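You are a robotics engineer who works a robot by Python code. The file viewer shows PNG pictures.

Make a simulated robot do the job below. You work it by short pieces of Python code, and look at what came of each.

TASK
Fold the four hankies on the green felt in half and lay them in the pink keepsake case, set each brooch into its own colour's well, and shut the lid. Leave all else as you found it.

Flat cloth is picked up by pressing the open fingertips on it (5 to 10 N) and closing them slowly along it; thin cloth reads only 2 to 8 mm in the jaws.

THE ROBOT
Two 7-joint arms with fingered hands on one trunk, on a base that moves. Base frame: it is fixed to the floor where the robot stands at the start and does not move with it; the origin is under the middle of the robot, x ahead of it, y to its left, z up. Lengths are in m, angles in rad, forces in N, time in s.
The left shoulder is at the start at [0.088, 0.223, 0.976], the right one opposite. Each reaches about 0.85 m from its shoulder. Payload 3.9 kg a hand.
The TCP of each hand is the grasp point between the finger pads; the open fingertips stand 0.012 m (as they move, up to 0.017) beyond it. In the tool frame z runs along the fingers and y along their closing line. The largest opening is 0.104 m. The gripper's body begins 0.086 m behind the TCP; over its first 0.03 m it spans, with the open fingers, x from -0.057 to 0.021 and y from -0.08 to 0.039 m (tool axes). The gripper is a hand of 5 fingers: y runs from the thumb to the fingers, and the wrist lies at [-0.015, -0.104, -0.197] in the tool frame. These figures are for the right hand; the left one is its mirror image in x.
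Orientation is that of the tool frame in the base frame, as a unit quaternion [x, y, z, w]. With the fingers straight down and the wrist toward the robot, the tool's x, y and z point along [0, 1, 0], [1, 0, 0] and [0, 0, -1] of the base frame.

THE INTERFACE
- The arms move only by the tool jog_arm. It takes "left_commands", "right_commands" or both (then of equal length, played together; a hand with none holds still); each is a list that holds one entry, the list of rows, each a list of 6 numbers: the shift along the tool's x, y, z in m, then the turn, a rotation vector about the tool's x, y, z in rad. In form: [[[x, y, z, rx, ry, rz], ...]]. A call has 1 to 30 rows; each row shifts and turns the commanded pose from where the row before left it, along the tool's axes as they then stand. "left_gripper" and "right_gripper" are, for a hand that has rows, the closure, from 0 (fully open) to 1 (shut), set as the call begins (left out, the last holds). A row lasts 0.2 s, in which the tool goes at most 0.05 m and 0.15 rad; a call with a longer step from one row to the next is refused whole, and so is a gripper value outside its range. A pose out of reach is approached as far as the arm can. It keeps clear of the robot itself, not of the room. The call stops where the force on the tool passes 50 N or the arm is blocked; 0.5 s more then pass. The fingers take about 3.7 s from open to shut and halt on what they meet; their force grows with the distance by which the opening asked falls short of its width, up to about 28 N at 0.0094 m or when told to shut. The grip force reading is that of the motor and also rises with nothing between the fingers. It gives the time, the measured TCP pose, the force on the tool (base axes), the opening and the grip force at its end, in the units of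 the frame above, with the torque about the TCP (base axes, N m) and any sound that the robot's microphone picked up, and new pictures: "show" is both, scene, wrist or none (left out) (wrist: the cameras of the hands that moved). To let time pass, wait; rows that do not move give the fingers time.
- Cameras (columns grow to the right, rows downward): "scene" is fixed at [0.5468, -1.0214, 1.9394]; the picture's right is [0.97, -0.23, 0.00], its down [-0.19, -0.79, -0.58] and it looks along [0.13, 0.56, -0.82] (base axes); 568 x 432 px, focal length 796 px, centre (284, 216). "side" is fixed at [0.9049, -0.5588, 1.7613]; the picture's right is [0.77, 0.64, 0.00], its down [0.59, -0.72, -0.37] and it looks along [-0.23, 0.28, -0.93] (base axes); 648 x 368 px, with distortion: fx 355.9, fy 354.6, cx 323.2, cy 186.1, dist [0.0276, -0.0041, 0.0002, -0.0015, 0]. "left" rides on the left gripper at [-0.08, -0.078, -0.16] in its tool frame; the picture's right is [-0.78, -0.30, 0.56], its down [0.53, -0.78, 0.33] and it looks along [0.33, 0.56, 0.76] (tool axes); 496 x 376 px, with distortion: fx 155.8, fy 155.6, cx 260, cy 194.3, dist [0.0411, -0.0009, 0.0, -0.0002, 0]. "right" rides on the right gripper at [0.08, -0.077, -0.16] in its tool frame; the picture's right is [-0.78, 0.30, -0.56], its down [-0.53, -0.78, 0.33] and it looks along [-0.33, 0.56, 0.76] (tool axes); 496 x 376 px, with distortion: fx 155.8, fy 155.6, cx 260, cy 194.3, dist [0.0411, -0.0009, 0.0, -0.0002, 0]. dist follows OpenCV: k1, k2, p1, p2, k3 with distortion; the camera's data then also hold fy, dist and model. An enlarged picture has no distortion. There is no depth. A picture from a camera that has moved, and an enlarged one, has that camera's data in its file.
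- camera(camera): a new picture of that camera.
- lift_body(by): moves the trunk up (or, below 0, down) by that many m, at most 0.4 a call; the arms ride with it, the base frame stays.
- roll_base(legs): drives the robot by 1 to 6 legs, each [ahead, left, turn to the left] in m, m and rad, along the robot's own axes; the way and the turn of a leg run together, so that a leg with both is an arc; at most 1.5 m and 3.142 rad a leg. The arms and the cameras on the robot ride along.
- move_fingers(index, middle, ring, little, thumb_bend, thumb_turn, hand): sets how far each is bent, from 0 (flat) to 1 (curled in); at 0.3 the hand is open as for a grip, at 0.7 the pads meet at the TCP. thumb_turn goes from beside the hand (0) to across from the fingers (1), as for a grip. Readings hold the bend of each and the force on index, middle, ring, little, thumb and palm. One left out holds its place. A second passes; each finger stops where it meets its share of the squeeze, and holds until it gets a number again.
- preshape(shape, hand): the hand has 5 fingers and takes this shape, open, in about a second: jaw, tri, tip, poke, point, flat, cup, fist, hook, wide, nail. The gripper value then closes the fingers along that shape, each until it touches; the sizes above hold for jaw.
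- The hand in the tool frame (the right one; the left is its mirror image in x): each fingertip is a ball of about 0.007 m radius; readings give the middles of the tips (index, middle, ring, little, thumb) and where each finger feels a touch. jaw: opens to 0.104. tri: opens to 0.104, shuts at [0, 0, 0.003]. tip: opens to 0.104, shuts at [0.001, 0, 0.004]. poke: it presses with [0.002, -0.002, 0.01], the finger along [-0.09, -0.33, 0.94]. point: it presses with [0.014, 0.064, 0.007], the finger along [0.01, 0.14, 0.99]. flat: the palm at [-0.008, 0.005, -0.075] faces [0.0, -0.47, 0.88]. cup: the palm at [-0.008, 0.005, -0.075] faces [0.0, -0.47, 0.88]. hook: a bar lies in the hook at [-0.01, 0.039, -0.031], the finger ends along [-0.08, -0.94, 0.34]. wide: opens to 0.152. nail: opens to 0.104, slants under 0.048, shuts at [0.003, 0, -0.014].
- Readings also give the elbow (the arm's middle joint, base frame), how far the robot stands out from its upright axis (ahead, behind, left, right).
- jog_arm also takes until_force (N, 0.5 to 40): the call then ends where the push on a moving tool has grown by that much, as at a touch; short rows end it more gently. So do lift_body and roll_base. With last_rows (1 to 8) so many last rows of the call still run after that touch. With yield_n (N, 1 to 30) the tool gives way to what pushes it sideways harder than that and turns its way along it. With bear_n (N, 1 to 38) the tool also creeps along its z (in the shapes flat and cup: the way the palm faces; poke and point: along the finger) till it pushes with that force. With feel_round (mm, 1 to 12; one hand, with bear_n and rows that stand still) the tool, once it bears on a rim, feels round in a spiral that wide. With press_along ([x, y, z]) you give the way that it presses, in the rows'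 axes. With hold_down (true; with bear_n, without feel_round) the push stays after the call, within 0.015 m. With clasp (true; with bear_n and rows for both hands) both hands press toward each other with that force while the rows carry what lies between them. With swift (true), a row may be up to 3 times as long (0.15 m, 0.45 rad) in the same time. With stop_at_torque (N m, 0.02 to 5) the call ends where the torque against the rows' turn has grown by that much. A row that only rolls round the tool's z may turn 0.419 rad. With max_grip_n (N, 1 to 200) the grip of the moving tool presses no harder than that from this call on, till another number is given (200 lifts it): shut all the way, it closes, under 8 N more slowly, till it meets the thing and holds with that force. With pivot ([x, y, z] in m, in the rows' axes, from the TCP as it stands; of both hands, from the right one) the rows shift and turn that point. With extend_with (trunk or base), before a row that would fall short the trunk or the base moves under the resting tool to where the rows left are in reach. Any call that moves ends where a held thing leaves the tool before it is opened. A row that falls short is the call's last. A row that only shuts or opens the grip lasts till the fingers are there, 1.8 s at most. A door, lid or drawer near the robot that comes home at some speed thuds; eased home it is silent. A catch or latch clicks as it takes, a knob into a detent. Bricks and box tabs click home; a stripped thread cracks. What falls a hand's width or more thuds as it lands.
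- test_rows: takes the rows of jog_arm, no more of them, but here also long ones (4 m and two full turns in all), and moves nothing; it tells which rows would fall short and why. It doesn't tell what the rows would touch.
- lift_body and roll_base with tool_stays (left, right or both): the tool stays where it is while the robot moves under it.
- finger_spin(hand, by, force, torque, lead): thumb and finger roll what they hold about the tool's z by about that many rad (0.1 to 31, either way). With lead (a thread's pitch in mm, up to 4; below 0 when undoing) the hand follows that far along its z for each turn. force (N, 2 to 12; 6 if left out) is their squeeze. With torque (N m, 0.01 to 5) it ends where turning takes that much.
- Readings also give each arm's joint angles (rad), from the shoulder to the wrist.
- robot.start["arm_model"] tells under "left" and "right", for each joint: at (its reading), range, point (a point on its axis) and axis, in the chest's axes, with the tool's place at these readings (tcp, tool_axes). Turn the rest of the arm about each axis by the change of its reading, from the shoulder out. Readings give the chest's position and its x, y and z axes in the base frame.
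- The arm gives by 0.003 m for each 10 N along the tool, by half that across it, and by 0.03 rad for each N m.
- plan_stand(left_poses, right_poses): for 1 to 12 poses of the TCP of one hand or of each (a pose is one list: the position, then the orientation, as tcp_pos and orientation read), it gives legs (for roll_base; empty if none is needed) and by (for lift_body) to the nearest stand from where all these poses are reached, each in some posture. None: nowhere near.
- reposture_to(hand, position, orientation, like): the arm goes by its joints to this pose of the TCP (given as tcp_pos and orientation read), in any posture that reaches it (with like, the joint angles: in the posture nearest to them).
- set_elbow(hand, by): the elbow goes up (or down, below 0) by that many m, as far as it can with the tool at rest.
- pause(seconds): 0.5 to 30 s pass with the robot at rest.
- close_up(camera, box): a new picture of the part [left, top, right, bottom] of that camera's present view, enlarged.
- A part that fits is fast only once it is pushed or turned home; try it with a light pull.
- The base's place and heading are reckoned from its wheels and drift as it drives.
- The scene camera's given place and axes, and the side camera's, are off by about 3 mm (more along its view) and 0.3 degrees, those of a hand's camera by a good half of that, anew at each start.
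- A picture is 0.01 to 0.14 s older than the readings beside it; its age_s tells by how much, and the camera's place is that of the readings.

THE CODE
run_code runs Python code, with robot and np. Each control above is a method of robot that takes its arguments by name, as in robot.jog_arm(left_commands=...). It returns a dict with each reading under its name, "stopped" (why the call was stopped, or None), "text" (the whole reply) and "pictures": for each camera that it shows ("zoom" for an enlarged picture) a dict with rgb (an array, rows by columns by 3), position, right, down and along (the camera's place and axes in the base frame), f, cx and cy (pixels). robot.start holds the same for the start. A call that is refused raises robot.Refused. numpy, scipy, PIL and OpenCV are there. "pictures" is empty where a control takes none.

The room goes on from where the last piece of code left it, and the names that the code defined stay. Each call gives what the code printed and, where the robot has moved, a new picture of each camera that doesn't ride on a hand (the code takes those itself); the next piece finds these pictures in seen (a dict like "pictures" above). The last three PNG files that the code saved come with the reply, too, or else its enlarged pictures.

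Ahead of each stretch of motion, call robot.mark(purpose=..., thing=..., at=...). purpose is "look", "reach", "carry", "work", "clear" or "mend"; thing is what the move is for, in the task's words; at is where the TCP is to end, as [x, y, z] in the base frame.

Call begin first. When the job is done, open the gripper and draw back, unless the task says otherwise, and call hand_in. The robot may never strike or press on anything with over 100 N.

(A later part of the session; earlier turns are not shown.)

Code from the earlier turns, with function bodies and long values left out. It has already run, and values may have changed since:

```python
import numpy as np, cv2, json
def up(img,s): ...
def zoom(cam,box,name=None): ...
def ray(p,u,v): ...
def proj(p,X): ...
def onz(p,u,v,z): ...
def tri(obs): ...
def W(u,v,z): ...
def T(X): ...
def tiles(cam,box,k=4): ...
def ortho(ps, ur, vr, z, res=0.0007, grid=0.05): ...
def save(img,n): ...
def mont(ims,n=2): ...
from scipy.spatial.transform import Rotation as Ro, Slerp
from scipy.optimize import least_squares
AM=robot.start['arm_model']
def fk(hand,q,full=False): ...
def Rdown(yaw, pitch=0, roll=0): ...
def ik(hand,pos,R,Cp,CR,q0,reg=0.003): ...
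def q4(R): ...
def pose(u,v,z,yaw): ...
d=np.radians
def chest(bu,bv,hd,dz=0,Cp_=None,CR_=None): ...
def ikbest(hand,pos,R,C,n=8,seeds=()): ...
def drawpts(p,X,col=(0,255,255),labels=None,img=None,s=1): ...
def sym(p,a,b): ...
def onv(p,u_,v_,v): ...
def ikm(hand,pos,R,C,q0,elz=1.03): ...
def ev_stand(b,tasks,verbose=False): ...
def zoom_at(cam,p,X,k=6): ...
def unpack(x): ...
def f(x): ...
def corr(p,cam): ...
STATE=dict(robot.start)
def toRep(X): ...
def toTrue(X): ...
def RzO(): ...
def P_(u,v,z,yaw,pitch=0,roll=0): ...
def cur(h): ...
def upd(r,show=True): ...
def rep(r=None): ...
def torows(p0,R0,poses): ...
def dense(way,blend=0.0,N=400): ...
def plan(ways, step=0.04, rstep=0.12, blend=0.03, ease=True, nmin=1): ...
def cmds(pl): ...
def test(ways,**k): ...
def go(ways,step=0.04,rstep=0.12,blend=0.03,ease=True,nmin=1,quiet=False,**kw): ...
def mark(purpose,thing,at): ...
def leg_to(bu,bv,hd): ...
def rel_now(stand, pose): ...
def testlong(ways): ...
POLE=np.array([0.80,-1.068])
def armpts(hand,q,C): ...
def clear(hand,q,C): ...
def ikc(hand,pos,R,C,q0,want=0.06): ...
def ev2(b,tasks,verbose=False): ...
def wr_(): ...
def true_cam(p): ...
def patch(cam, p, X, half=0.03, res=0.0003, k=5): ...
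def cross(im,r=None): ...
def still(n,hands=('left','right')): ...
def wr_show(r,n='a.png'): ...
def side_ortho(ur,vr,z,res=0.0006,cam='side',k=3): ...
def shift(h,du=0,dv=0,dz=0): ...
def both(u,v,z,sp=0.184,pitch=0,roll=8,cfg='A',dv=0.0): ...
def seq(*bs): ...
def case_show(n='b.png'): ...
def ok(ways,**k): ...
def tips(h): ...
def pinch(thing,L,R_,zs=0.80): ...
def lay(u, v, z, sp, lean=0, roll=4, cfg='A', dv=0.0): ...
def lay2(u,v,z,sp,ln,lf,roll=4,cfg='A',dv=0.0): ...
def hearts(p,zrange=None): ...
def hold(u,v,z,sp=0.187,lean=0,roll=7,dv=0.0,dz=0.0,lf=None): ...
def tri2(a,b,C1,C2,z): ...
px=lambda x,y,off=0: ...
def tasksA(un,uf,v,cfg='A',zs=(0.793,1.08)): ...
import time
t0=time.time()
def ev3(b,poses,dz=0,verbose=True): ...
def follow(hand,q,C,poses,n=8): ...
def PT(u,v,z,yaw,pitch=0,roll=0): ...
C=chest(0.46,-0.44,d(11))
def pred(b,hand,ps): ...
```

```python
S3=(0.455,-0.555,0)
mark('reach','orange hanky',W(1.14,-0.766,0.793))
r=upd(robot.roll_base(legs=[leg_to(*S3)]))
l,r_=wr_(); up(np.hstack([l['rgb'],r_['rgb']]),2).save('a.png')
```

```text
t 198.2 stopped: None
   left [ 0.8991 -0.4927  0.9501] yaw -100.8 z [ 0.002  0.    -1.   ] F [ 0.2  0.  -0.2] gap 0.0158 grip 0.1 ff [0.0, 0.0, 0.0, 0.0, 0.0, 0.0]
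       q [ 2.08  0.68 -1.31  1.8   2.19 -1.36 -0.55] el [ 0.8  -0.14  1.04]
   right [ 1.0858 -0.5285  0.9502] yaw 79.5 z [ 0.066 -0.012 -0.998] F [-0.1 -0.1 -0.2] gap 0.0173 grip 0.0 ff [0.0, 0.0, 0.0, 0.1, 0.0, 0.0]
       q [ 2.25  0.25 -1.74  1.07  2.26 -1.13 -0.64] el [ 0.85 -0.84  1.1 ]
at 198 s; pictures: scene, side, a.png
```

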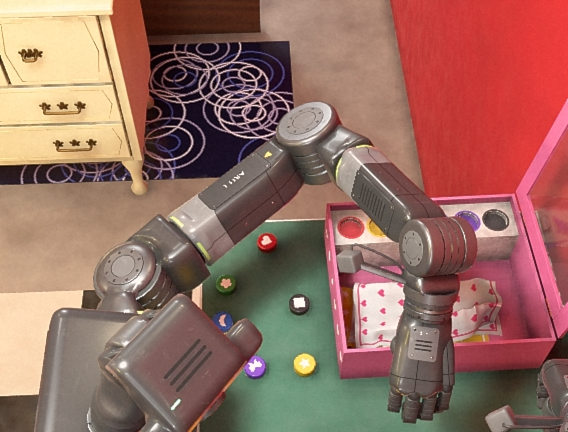

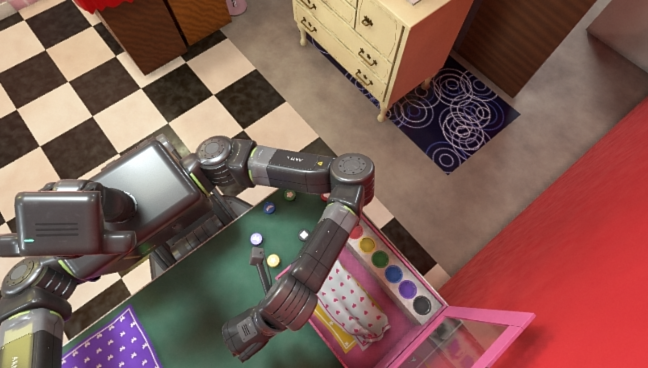

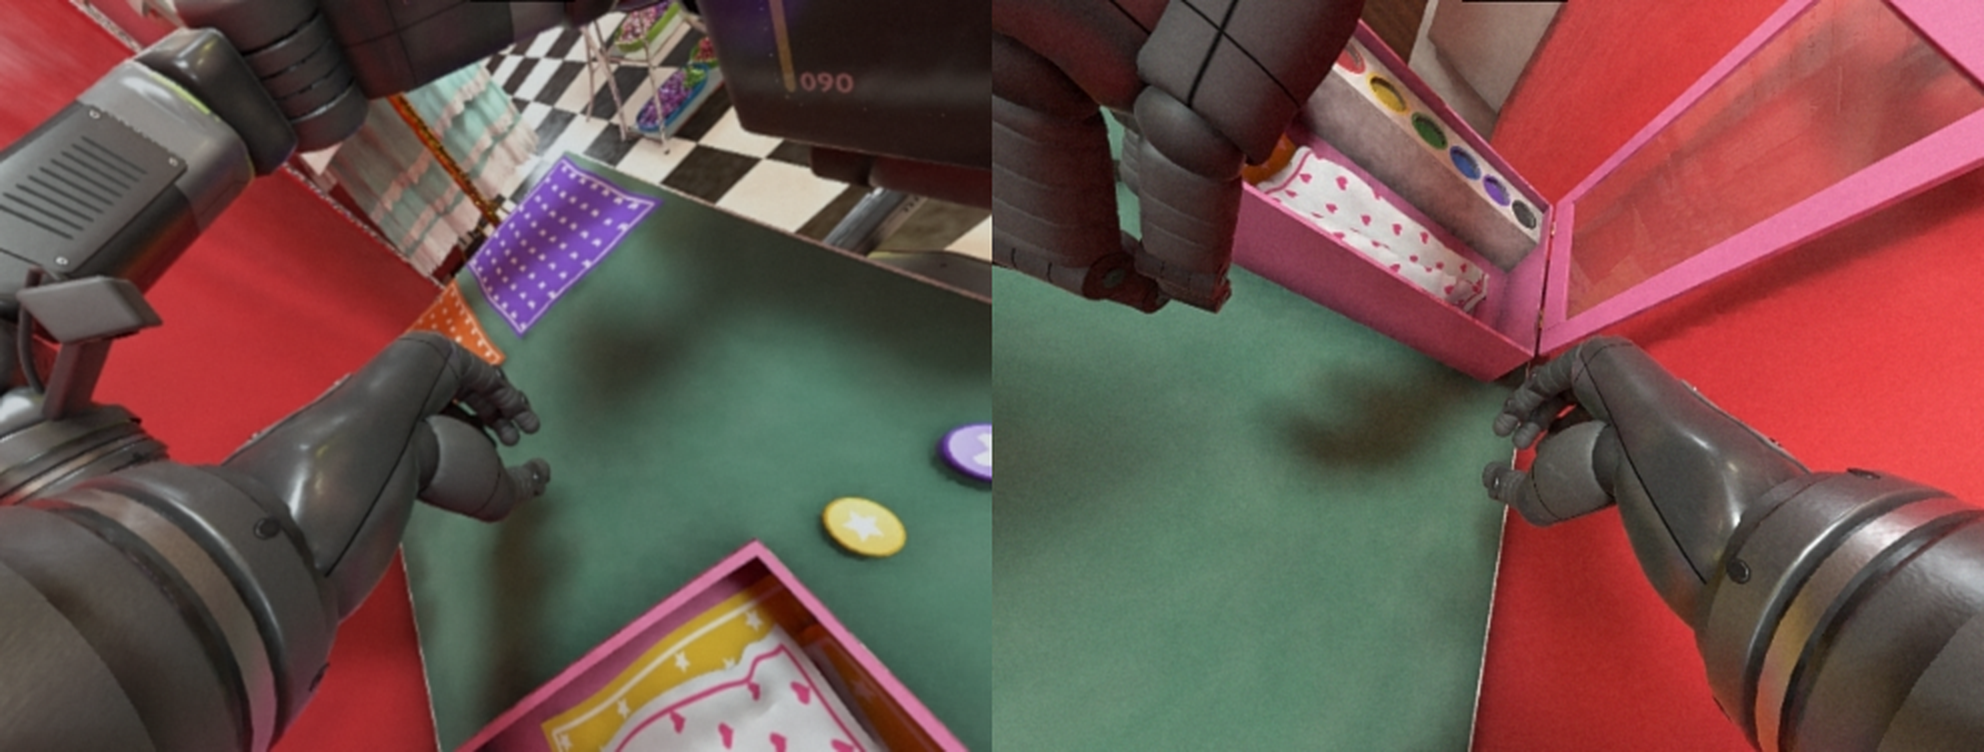

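```python
w=seq(hold(0.95,-0.745,0.875,sp=0.183,roll=7))
if ok(w,step=0.035):
    r=go(w,step=0.035,left_gripper=0.615,right_gripper=0.615,show='wrist'); wr_show(r)
    C=chest(S3[0],S3[1],d(S3[2])); print(clear('right',np.array(STATE['right_joint angles']),C))
    im=ortho([true_cam(x) for x in tiles('left',[130,100,370,330],3)],(0.88,1.22),(-1.0,-0.68),0.782,0.0005)
    im2=ortho([true_cam(x) for x in tiles('right',[0,110,330,376],3)],(0.88,1.22),(-1.0,-0.68),0.782,0.0005)
    save(np.hstack([im,im2]),'b.png')
```

```text
t 201.3 stopped: None
   left joints allow a turn about the tool's z of: [0.873, -1.396] | right joints allow a turn about the tool's z of: [1.745, -0.349]
   left [ 0.9511 -0.7442  0.8754] yaw -90.0 z [ 0.002  0.002 -1.   ] F [ 0.2 -0.2 -0.1] gap 0.0403 grip 0.0 ff [0.1, 0.1, 0.0, 0.0, 0.1, 0.0]
       q [ 2.04 -0.02 -1.51  1.3   1.91 -1.05 -0.29] el [ 0.87 -0.35  1.04]
   right [ 1.1326 -0.7438  0.8751] yaw 90.1 z [ 0.124 -0.    -0.992] F [ 0.2  0.  -0.1] gap 0.0405 grip 0.0 ff [0.1, 0.0, 0.0, 0.0, 0.1, 0.0]
       q [ 2.06  0.57 -1.68  0.92  2.28 -1.36 -1.28] el [ 0.83 -0.93  1.04]
[0.0373 0.112  0.1434 0.0431]
at 201 s; pictures: scene, side, a.png, b.png
```

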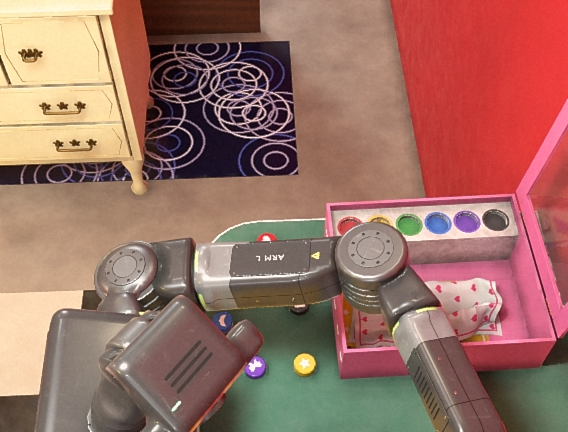

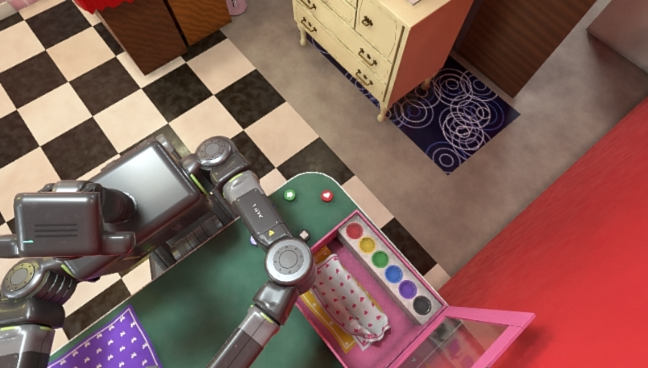

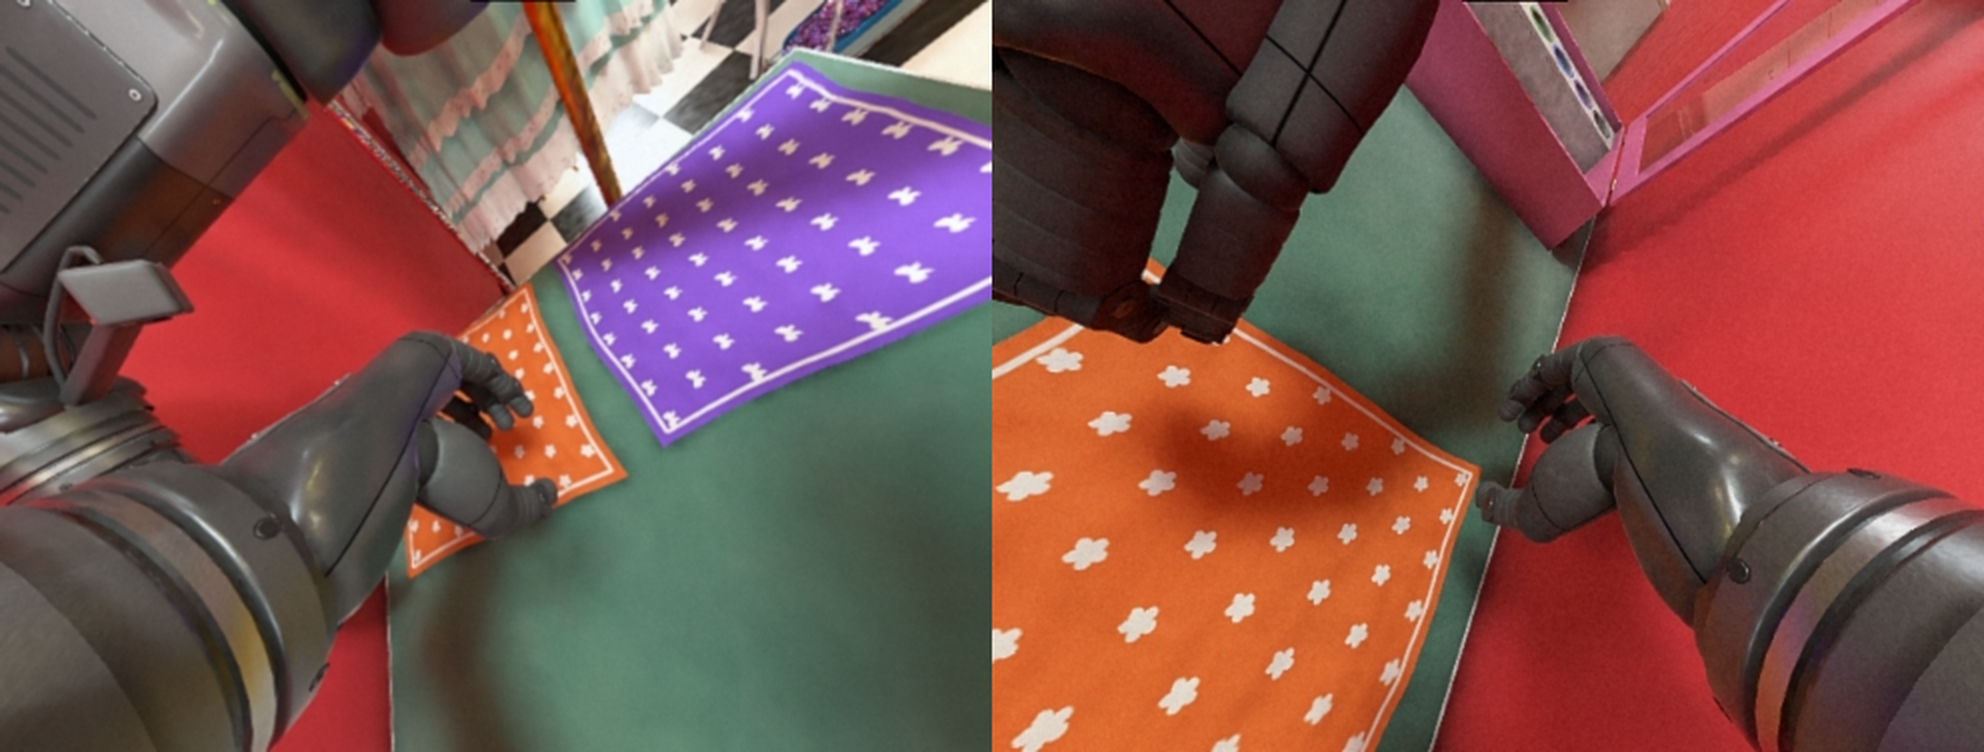

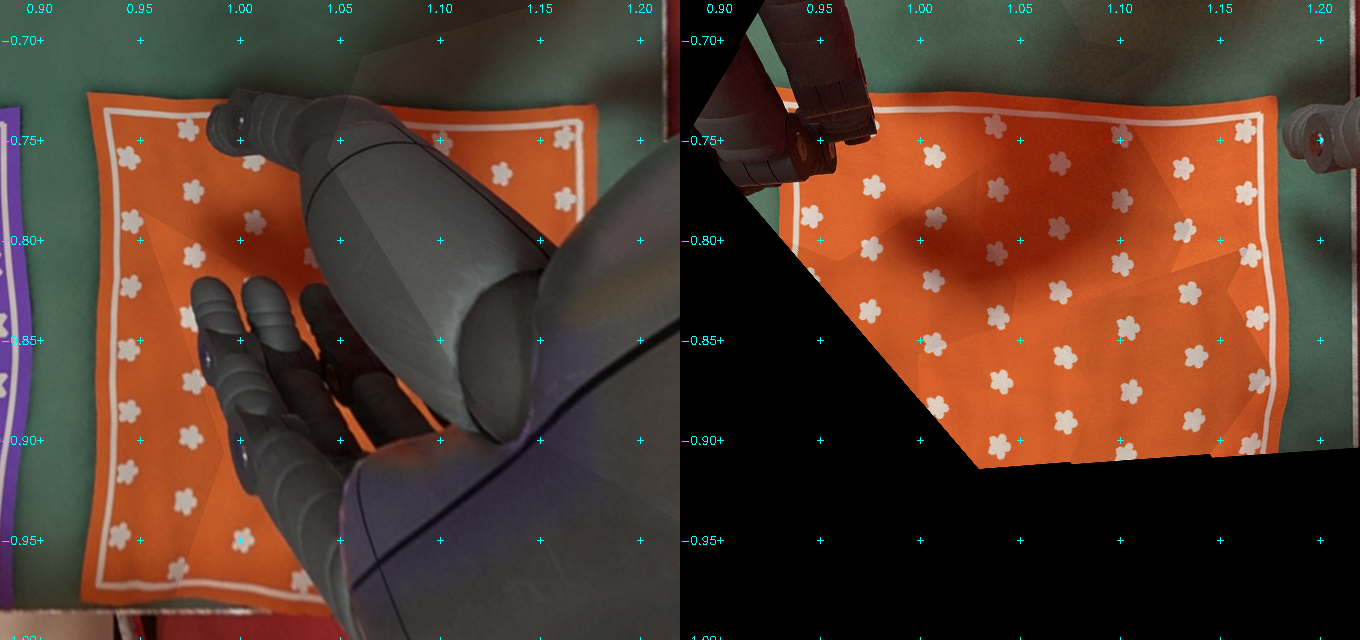

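```python
pl=true_cam(robot.camera(camera='left')['pictures']['left'])
print(proj(pl,np.array([W(POLE[0],POLE[1],z) for z in (0.78,0.9,1.0)]))[0]*2)
L=P_(0.955,-0.759,0.80,-90,0,0); R_=P_(1.138,-0.763,0.80,90,0,-5)
r=pinch('orange hanky',L,R_)
if r:
    wr_show(r); print(clear('right',np.array(STATE['right_joint angles']),C))
```

```text
[[ 583.6075  175.3604]
 [ 532.731    62.211 ]
 [ 453.9631 -118.2125]]
t 204.0 stopped: None
   left joints allow a turn about the tool's z of: [0.873, -1.396] | right joints allow a turn about the tool's z of: [1.92, -0.349]
   left [ 0.954  -0.759   0.7922] yaw -90.0 z [ 0.001 -0.006 -1.   ] F [ 0.5 -0.4  4. ] gap 0.0406 grip 0.0 ff [0.0, 0.0, 0.1, 0.0, 0.0, 0.0]
       q [ 1.9  -0.05 -1.6   1.28  1.82 -0.92 -0.32] el [ 0.87 -0.36  1.  ]
   right [ 1.1389 -0.7627  0.7938] yaw 90.1 z [ 0.089  0.009 -0.996] F [-0.5 -0.2  6.5] gap 0.0403 grip 0.0 ff [6.1, 0.0, 0.0, 0.1, 0.0, 0.1]
       q [ 1.92  0.56 -1.68  0.84  2.29 -1.32 -1.41] el [ 0.84 -0.93  1.  ]
t 208.3 stopped: None
   left joints allow a turn about the tool's z of: [0.873, -1.396] | right joints allow a turn about the tool's z of: [1.92, -0.349]
   left [ 0.9546 -0.7602  0.7913] yaw -90.0 z [ 0.003 -0.008 -1.   ] F [ 0.5 -2.3  7.2] gap 0.0034 grip 28.0 ff [0.0, 0.1, 0.0, 0.0, 0.0, 0.0]
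       q [ 1.9  -0.05 -1.6   1.27  1.82 -0.92 -0.32] el [ 0.87 -0.37  0.99]
   right [ 1.1388 -0.7628  0.7934] yaw 90.1 z [ 0.089  0.009 -0.996] F [-0.6 -0.1  7.2] gap 0.0 grip 28.0 ff [0.1, 0.1, 0.0, 0.0, 0.0, 0.0]
       q [ 1.91  0.56 -1.68  0.84  2.28 -1.32 -1.41] el [ 0.84 -0.93  1.  ]
[[-0.0048, 0.0117, 0.0023], [0.0097, -0.0007, 0.0033], [0.0272, 0.0018, -0.0004], [0.0422, 0.0037, -0.0125], [-0.0029, 0.0012, -0.0009]] [[0.007, 0.0008, 0.003], [-0.013, -0.0012, 0.0039], [-0.0284, 0.0004, 0.0005], [-0.043, 0.0018, -0.0121], [-0.0019, 0.0012, 0.0018]]
[0.0403 0.114  0.0576 0.0281]
at 208 s; pictures: scene, side, a.png
```

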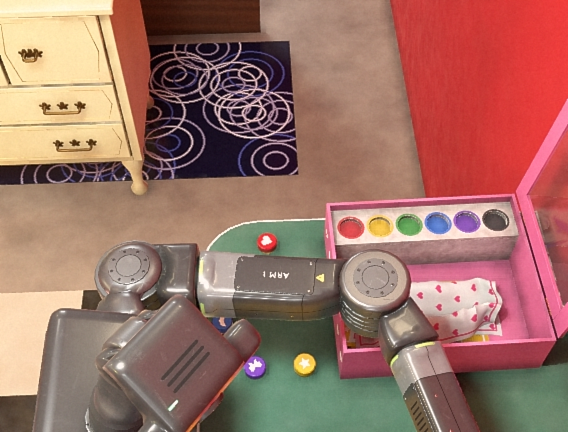

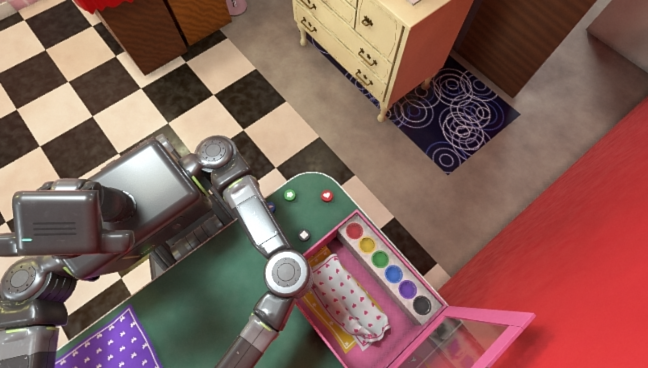

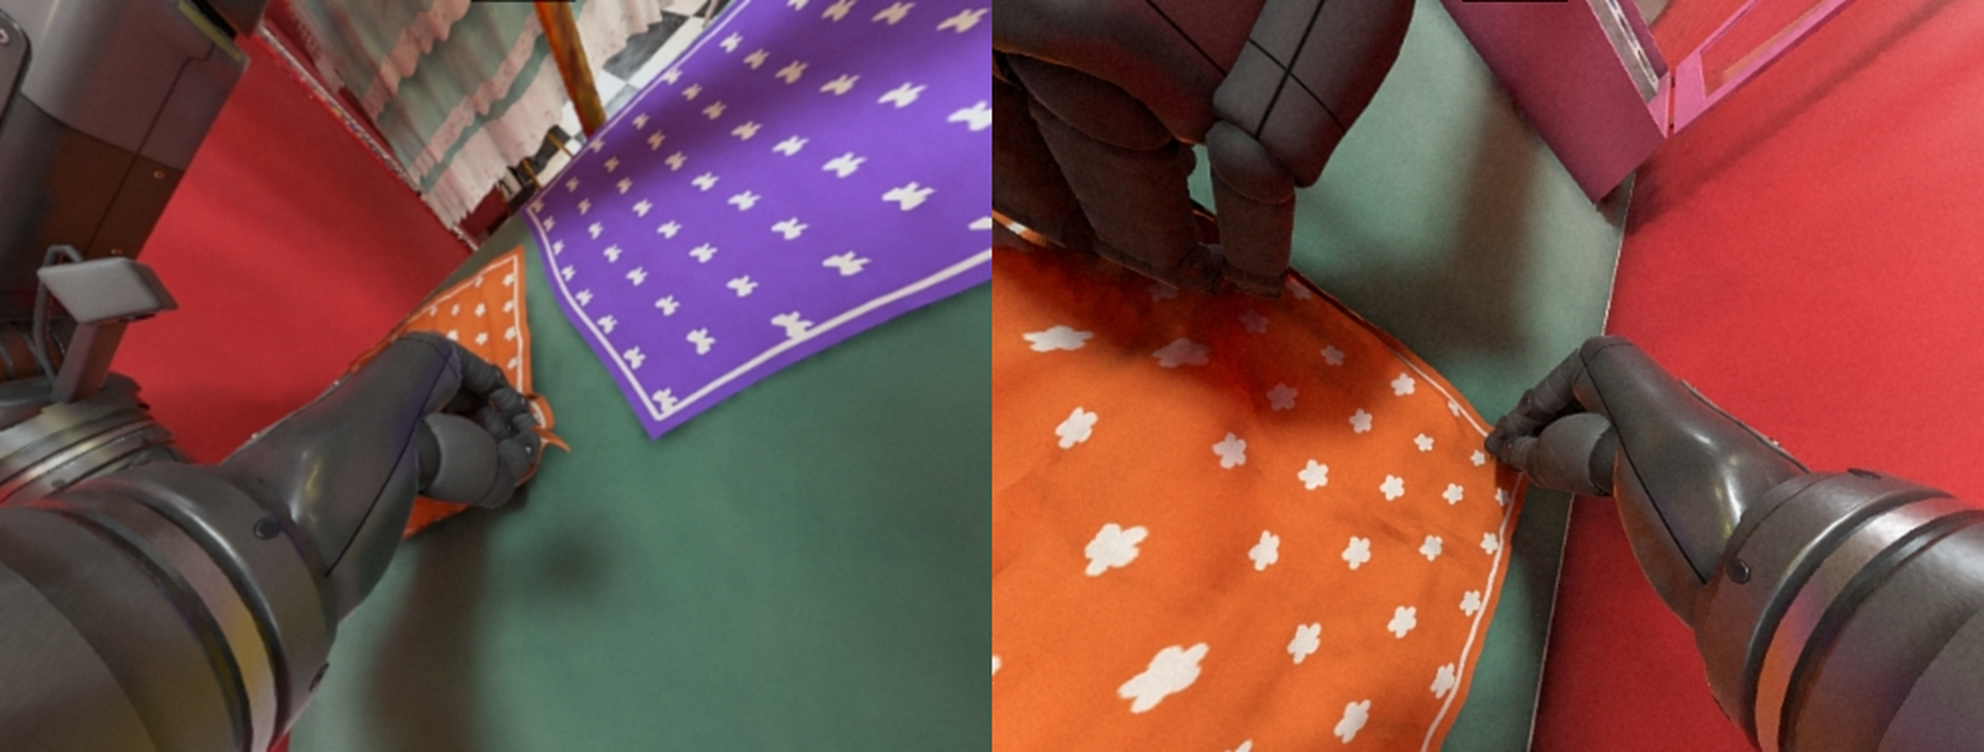

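```python
a=zoom('right',[215,185,295,260]); b=zoom('left',[230,175,310,250])
save(mont([np.array(up(x['rgb'],2)) for x in (a,b)]),'a.png')
im2=ortho([true_cam(x) for x in tiles('right',[0,110,330,376],3)],(0.88,1.22),(-0.9,-0.68),0.782,0.0004); save(im2,'b.png')
```

```text
at 211 s; pictures: a.png, b.png
```

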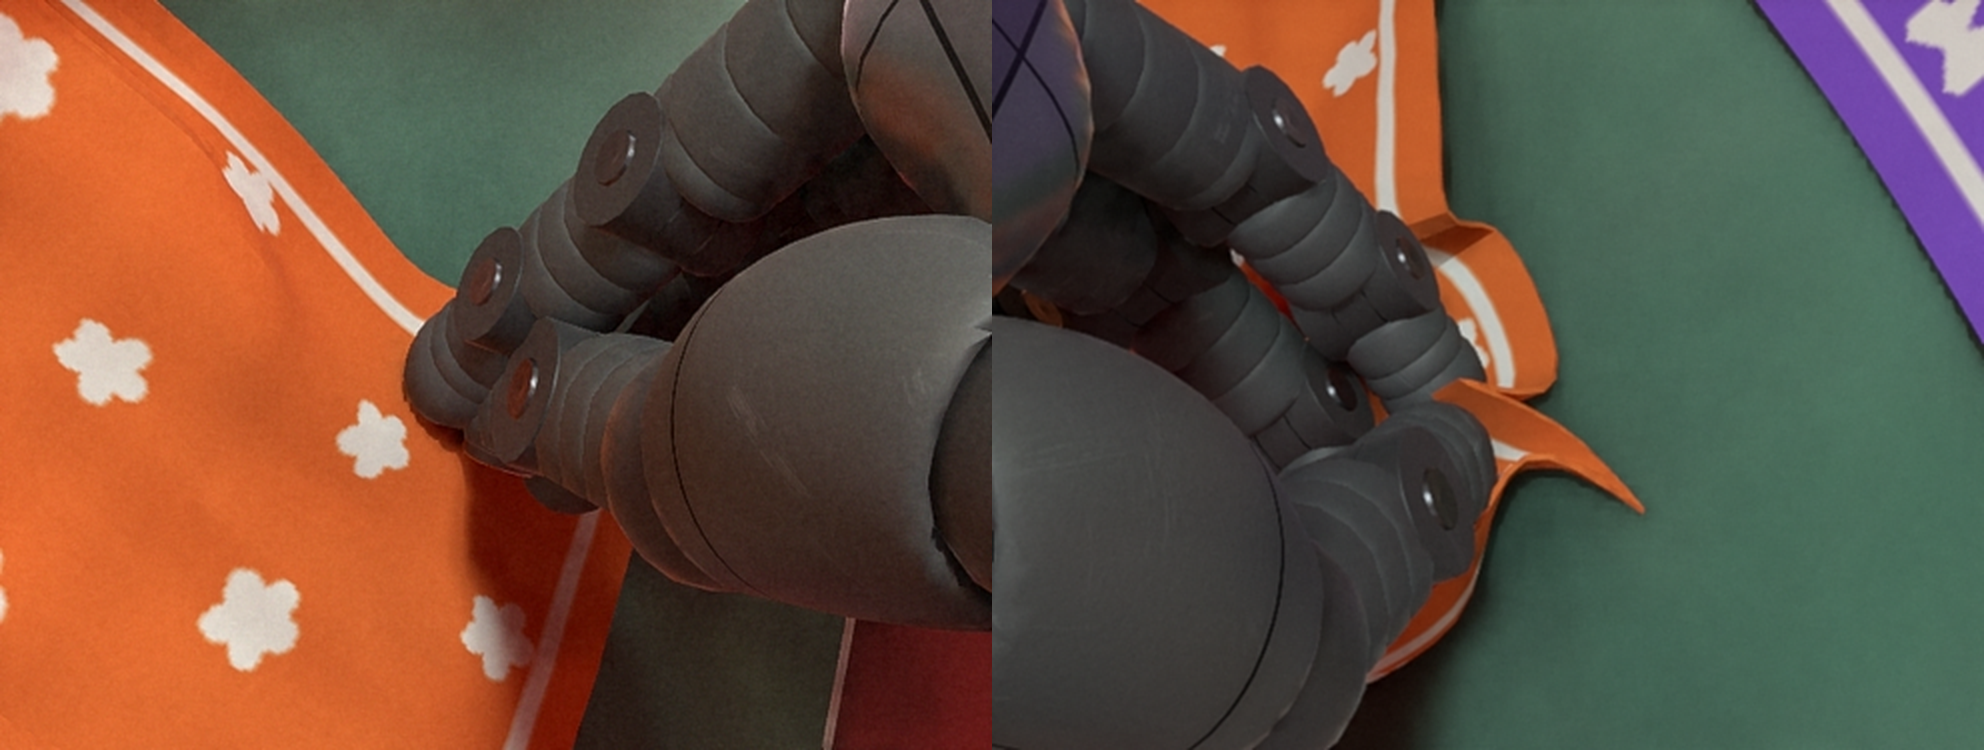

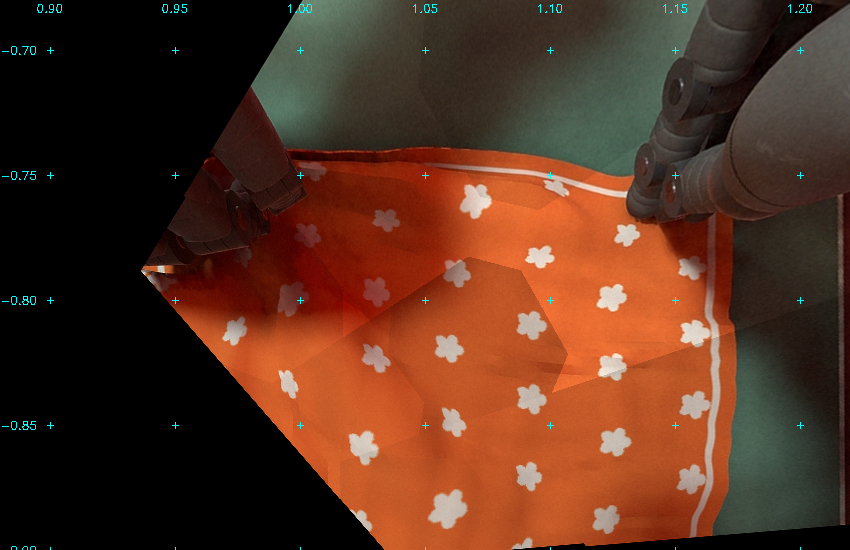

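```python
mark('mend','orange hanky',W(1.132,-0.787,0.793))
w={'right':[P_(1.137,-0.765,0.803,90,-1,-5),P_(1.133,-0.786,0.806,90,-2,-4)]}
r=go(w,step=0.005,blend=0.004,nmin=8,right_gripper=0.52,show='wrist')
print(STATE['right_fingertips'],clear('right',np.array(STATE['right_joint angles']),C))
im2=ortho([true_cam(x) for x in tiles('right',[0,110,330,376],3)],(0.88,1.22),(-0.9,-0.68),0.782,0.0004); save(im2,'b.png')
print(tips('right'))
```

```text
t 213.3 stopped: None
   right joints allow a turn about the tool's z of: [3.84, -0.349]
   left [ 0.9546 -0.7602  0.7913] yaw -90.0 z [ 0.003 -0.008 -1.   ] F [ 0.4 -1.9  7.2] gap 0.0034 grip 27.8 ff [0.1, 0.0, 0.0, 0.0, 0.0, 0.0]
       q [ 1.9  -0.05 -1.6   1.28  1.82 -0.92 -0.31] el [ 0.87 -0.37  1.  ]
   right [ 1.1328 -0.7867  0.803 ] yaw 89.7 z [ 0.072  0.027 -0.997] F [ 0.   0.  -0.2] gap 0.0493 grip 0.1 ff [0.0, 0.0, 0.1, 0.0, 0.1, 0.0]
       q [ 1.92  0.6  -1.66  0.83  2.29 -1.38 -1.42] el [ 0.83 -0.94  1.  ]
[[0.0057, 0.0321, 0.0045], [-0.0114, 0.0318, 0.0037], [-0.0278, 0.0324, -0.0009], [-0.0433, 0.034, -0.0117], [0.0006, -0.0336, 0.0026]] [0.0268 0.1015 0.0676 0.0327]
[[ 1.1276 -0.7545  0.799 ]
 [ 1.1446 -0.7549  0.801 ]
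 [ 1.1606 -0.7546  0.8068]
 [ 1.1753 -0.7533  0.8187]
 [ 1.1322 -0.8202  0.7995]]
at 213 s; pictures: scene, side, b.png
```

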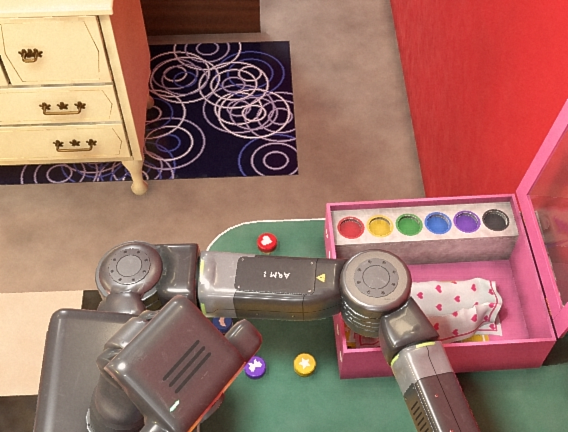

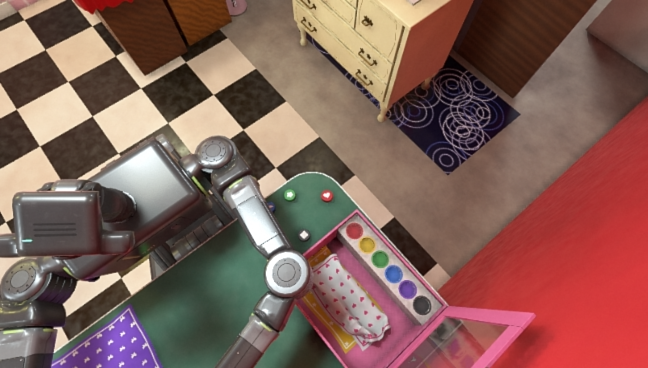

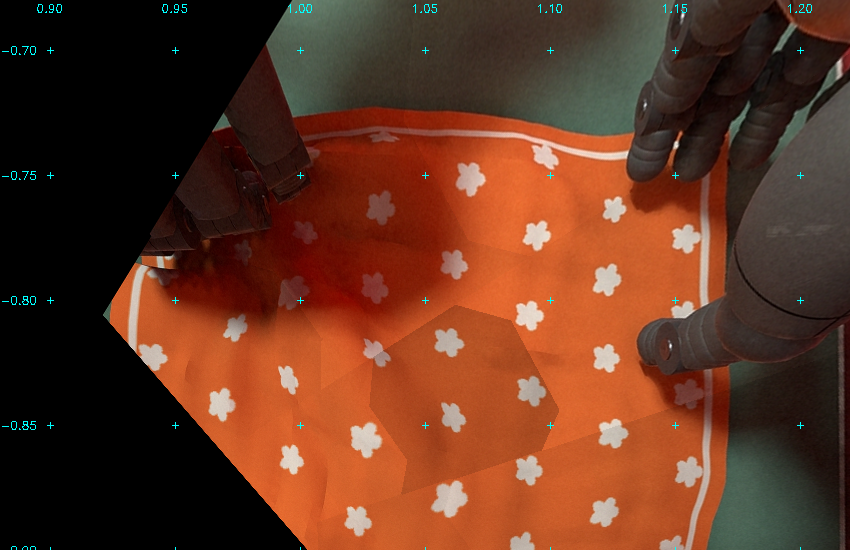

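```python
w={'right':[P_(1.133,-0.776,0.802,90,-2.5,-3.5),P_(1.133,-0.776,0.797,90,-2.5,-3.5)]}
go(w,step=0.006,blend=0.003,quiet=True)
mark('work','orange hanky',W(1.133,-0.776,0.793))
upd(robot.jog_arm(**still(4,('right',)),bear_n=6)); print(tips('right'))
r=upd(robot.jog_arm(**still(9,('right',)),bear_n=7,right_gripper=1.0,show='wrist'))
a=zoom('right',[205,175,305,270]); save(np.array(up(a['rgb'],2)),'a.png'); print(STATE['right_fingertips'])
```

```text
t 215.8 stopped: None
   right joints allow a turn about the tool's z of: [3.665, -0.349]
   left [ 0.9545 -0.7603  0.7913] yaw -90.0 z [ 0.003 -0.008 -1.   ] F [ 0.2 -1.9  7.9] gap 0.0034 grip 28.5 ff [0.0, 0.0, 0.0, 0.1, 0.0, 0.1]
       q [ 1.9  -0.05 -1.6   1.27  1.82 -0.92 -0.32] el [ 0.87 -0.37  0.99]
   right [ 1.1334 -0.7759  0.7941] yaw 89.8 z [ 0.055  0.039 -0.998] F [-1.1 -0.5  5.3] gap 0.0506 grip 0.0 ff [0.1, 0.0, 0.0, 0.0, 0.5, 0.0]
       q [ 1.89  0.57 -1.64  0.8   2.29 -1.38 -1.43] el [ 0.84 -0.94  0.99]
[[ 1.1281 -0.7436  0.7906]
 [ 1.1451 -0.744   0.7923]
 [ 1.1612 -0.7437  0.7978]
 [ 1.1761 -0.7426  0.8095]
 [ 1.1323 -0.8091  0.7907]]
t 220.2 stopped: None
   right joints allow a turn about the tool's z of: [3.665, -0.349]
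   left [ 0.9544 -0.7602  0.7913] yaw -89.9 z [ 0.003 -0.008 -1.   ] F [ 0.5 -1.8  6.9] gap 0.0034 grip 28.5 ff [0.0, 0.0, 0.0, 0.1, 0.0, 0.0]
       q [ 1.9  -0.05 -1.6   1.27  1.82 -0.92 -0.32] el [ 0.87 -0.37  0.99]
   right [ 1.1333 -0.7755  0.7917] yaw 89.8 z [ 0.054  0.045 -0.998] F [-1.3 -1.7  7.6] gap 0.0 grip 27.9 ff [0.0, 0.1, 0.0, 0.0, 0.1, 0.1]
       q [ 1.88  0.58 -1.63  0.8   2.29 -1.38 -1.43] el [ 0.84 -0.94  0.99]
[[0.0061, -0.0035, 0.0023], [-0.0117, -0.0029, 0.0018], [-0.0275, -0.0006, 0.0009], [-0.0417, 0.0016, -0.0123], [-0.0023, -0.0062, -0.0005]]
at 220 s; pictures: scene, side, a.png
```

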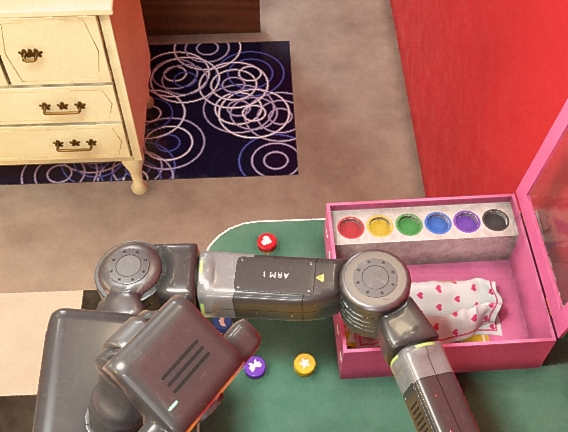

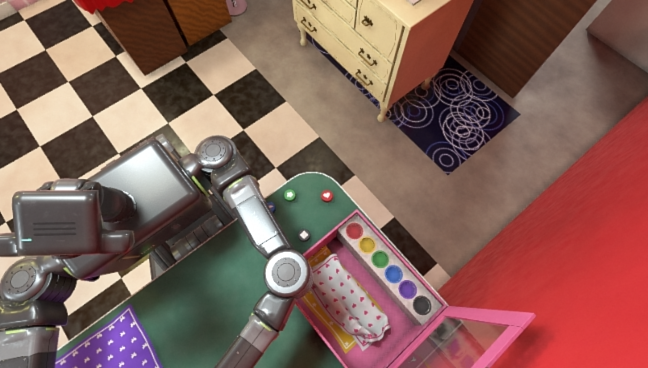

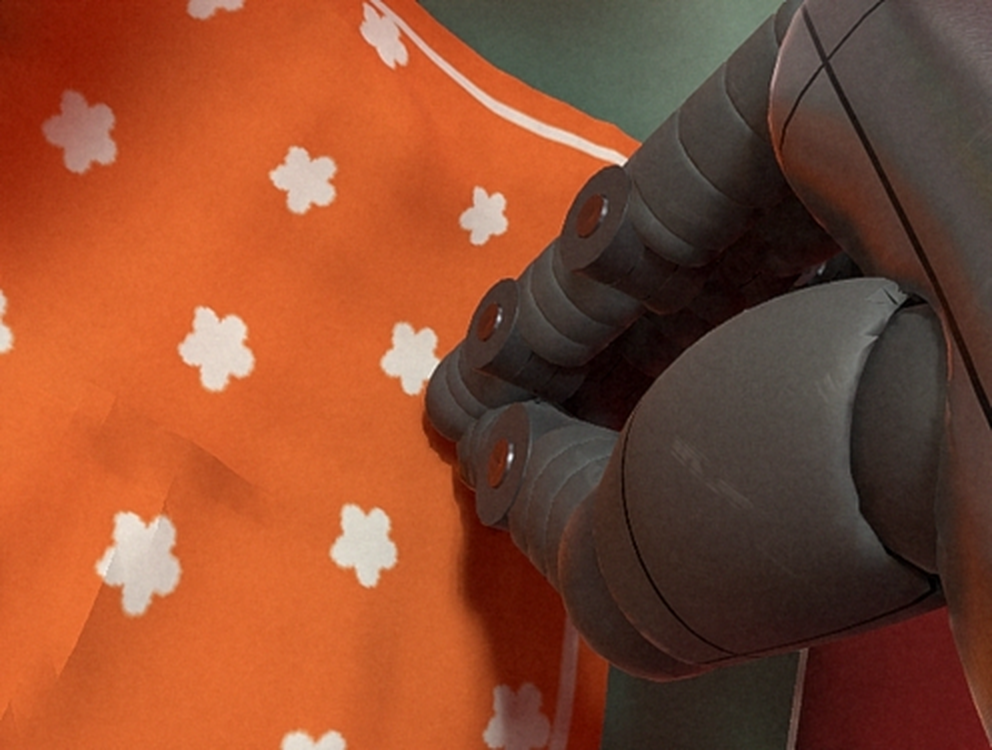

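```python
im2=ortho([true_cam(x) for x in tiles('right',[0,110,330,376],3)],(0.88,1.22),(-0.9,-0.68),0.782,0.0004); save(im2,'b.png')
l,r_=wr_(); up(np.hstack([l['rgb'],r_['rgb']]),2).save('a.png')
print(tips('right'),tips('left'),STATE['right_bend'],STATE['left_bend'])
```

```text
[[ 1.1273 -0.7789  0.7889]
 [ 1.145  -0.7784  0.7904]
 [ 1.1608 -0.7762  0.7923]
 [ 1.1742 -0.7747  0.8063]
 [ 1.1355 -0.7818  0.792 ]] [[ 0.9497 -0.7719  0.7891]
 [ 0.9641 -0.7595  0.788 ]
 [ 0.9816 -0.7619  0.7918]
 [ 0.9966 -0.7637  0.8039]
 [ 0.9515 -0.7614  0.7922]] [0.72, 0.73, 0.72, 0.72, 0.66, 1.0] [0.68, 0.72, 0.71, 0.72, 0.7, 1.0]
at 220 s; pictures: b.png, a.png
```

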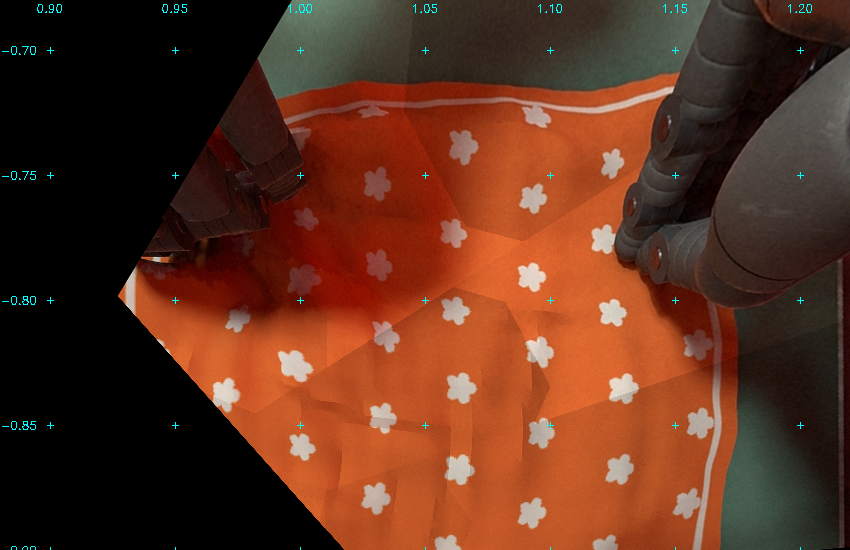

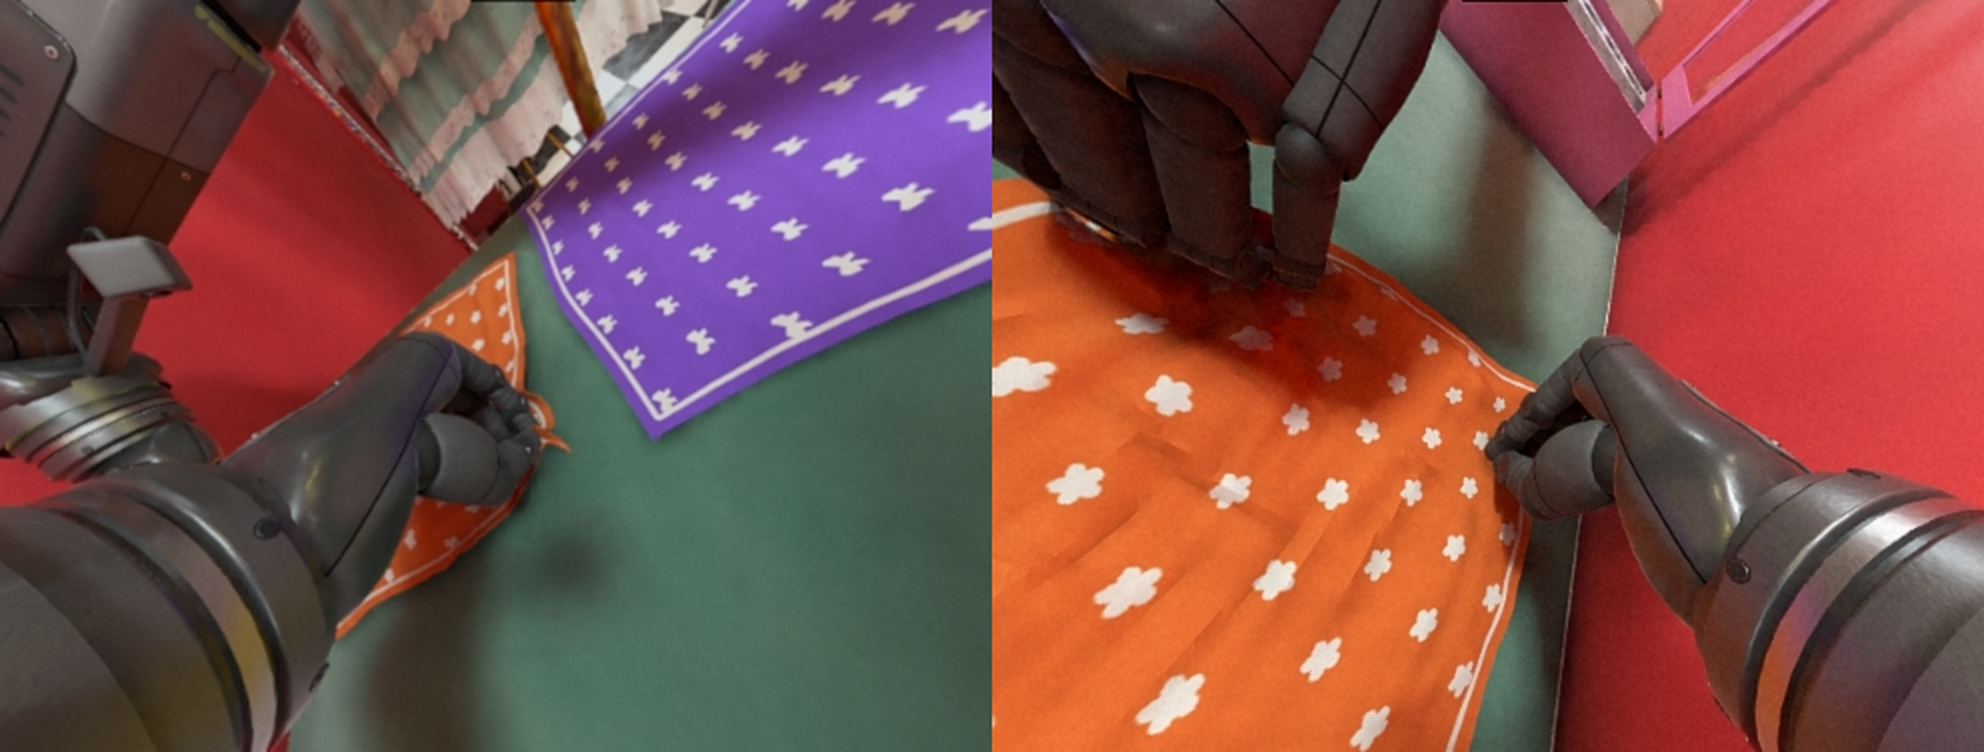

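```python
mark('mend','orange hanky',W(1.132,-0.754,0.793))
go({'right':[P_(1.133,-0.774,0.803,90,-2,-3.5)]},step=0.006,quiet=True)
w={'right':[P_(1.132,-0.754,0.803,90,-0.3,-3)]}
r=go(w,step=0.005,blend=0.003,nmin=8,right_gripper=0.5)
im2=ortho([true_cam(x) for x in tiles('right',[0,110,330,376],3)],(0.88,1.22),(-0.9,-0.68),0.782,0.0004); save(im2,'b.png'); print(tips('right'))
```

```text
t 223.2 stopped: None
   right joints allow a turn about the tool's z of: [1.92, -0.349]
   left [ 0.9545 -0.7602  0.7913] yaw -89.9 z [ 0.001 -0.006 -1.   ] F [-0.1 -1.6  7.5] gap 0.0032 grip 28.1 ff [0.1, 0.1, 0.0, 0.0, 0.0, 0.0]
       q [ 1.9  -0.05 -1.6   1.28  1.82 -0.92 -0.31] el [ 0.87 -0.37  0.99]
   right [ 1.1319 -0.7539  0.8023] yaw 90.4 z [ 0.056  0.003 -0.998] F [ 0.  -0.2 -0.3] gap 0.0525 grip 0.0 ff [0.1, 0.0, 0.1, 0.1, 0.0, 0.0]
       q [ 1.91  0.55 -1.64  0.85  2.25 -1.36 -1.35] el [ 0.84 -0.93  1.  ]
[[ 1.1257 -0.7206  0.7989]
 [ 1.1431 -0.7214  0.7989]
 [ 1.1589 -0.7196  0.804 ]
 [ 1.1742 -0.7177  0.8169]
 [ 1.1318 -0.7871  0.7996]]
at 223 s; pictures: scene, side, b.png
```

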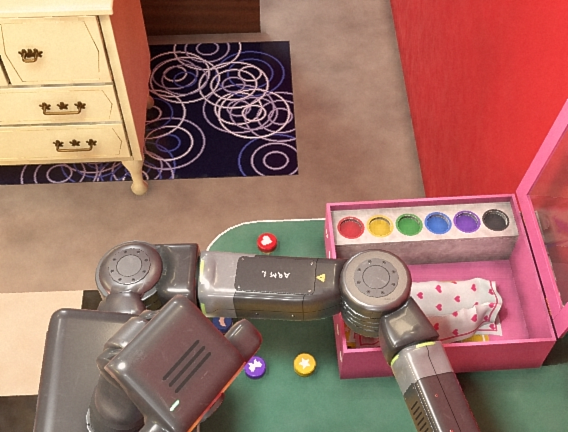

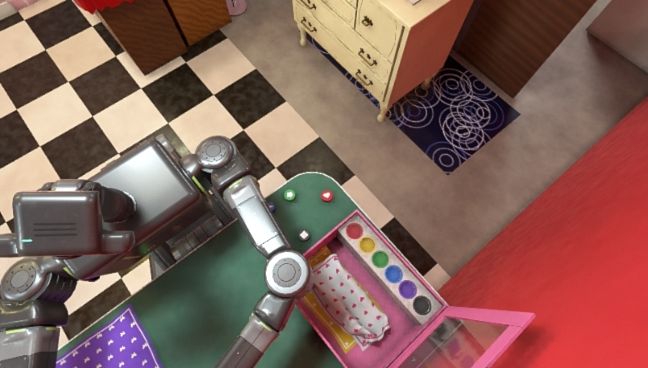

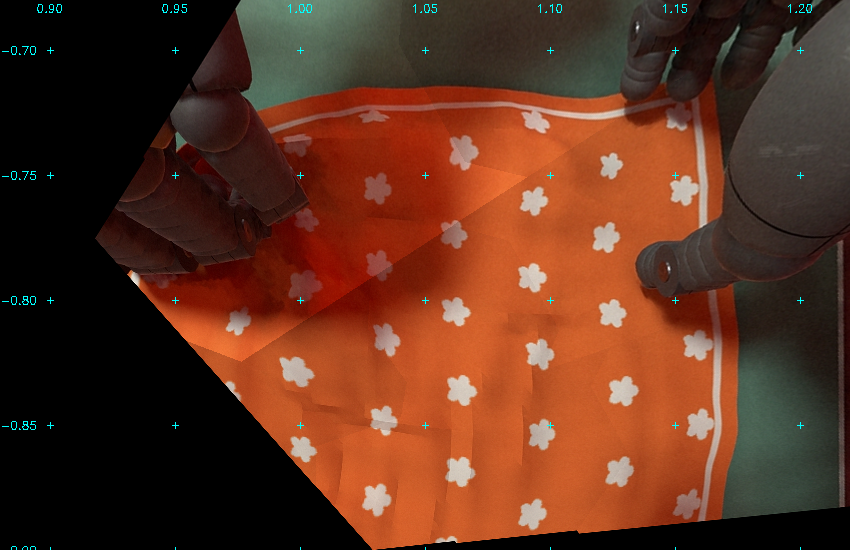

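```python
w={'right':[P_(1.130,-0.763,0.802,90,-0.3,-3),P_(1.130,-0.763,0.797,90,-0.3,-3)]}
go(w,step=0.006,blend=0.003,quiet=True)
mark('work','orange hanky',W(1.13,-0.763,0.793))
upd(robot.jog_arm(**still(4,('right',)),bear_n=8)); print(tips('right'))
r=upd(robot.jog_arm(**still(9,('right',)),bear_n=9,right_gripper=1.0,show='wrist'))
a=zoom('right',[205,175,305,270]); save(np.array(up(a['rgb'],2)),'a.png'); print(STATE['right_fingertips'])
```

```text
t 225.4 stopped: None
   right joints allow a turn about the tool's z of: [1.92, -0.349]
   left [ 0.9544 -0.7601  0.7913] yaw -89.9 z [ 0.003 -0.008 -1.   ] F [ 0.2 -2.   7.8] gap 0.0032 grip 28.7 ff [0.0, 0.0, 0.0, 0.0, 0.0, 0.0]
       q [ 1.9  -0.05 -1.6   1.27  1.82 -0.92 -0.32] el [ 0.87 -0.37  0.99]
   right [ 1.1309 -0.7624  0.7932] yaw 89.9 z [ 0.06   0.008 -0.998] F [-0.6 -0.2  7.7] gap 0.052 grip 0.0 ff [2.6, 0.2, 0.0, 0.0, 0.0, 0.0]
       q [ 1.89  0.57 -1.62  0.86  2.24 -1.35 -1.37] el [ 0.84 -0.93  0.99]
[[ 1.1249 -0.729   0.7899]
 [ 1.1423 -0.7299  0.79  ]
 [ 1.1582 -0.7283  0.7952]
 [ 1.1734 -0.7265  0.8081]
 [ 1.1311 -0.7974  0.7911]]
t 229.6 stopped: None
   right joints allow a turn about the tool's z of: [1.92, -0.349]
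   left [ 0.9544 -0.7601  0.7913] yaw -89.9 z [ 0.003 -0.008 -1.   ] F [ 0.  -1.8  7.2] gap 0.0032 grip 28.4 ff [0.1, 0.0, 0.1, 0.0, 0.1, 0.0]
       q [ 1.9  -0.05 -1.6   1.27  1.82 -0.92 -0.32] el [ 0.87 -0.37  0.99]
   right [ 1.1316 -0.7614  0.7923] yaw 89.7 z [ 0.053  0.011 -0.999] F [2.2 0.1 9.6] gap 0.0075 grip 27.8 ff [3.5, 0.0, 0.0, 0.0, 0.0, 0.0]
       q [ 1.89  0.57 -1.62  0.85  2.24 -1.35 -1.37] el [ 0.84 -0.93  0.99]
[[0.006, 0.0171, 0.002], [-0.0094, -0.0093, -0.0008], [-0.0273, 0.0016, 0.0001], [-0.0433, 0.0055, -0.0117], [0.0041, 0.0089, -0.007]]
at 230 s; pictures: scene, side, a.png
```

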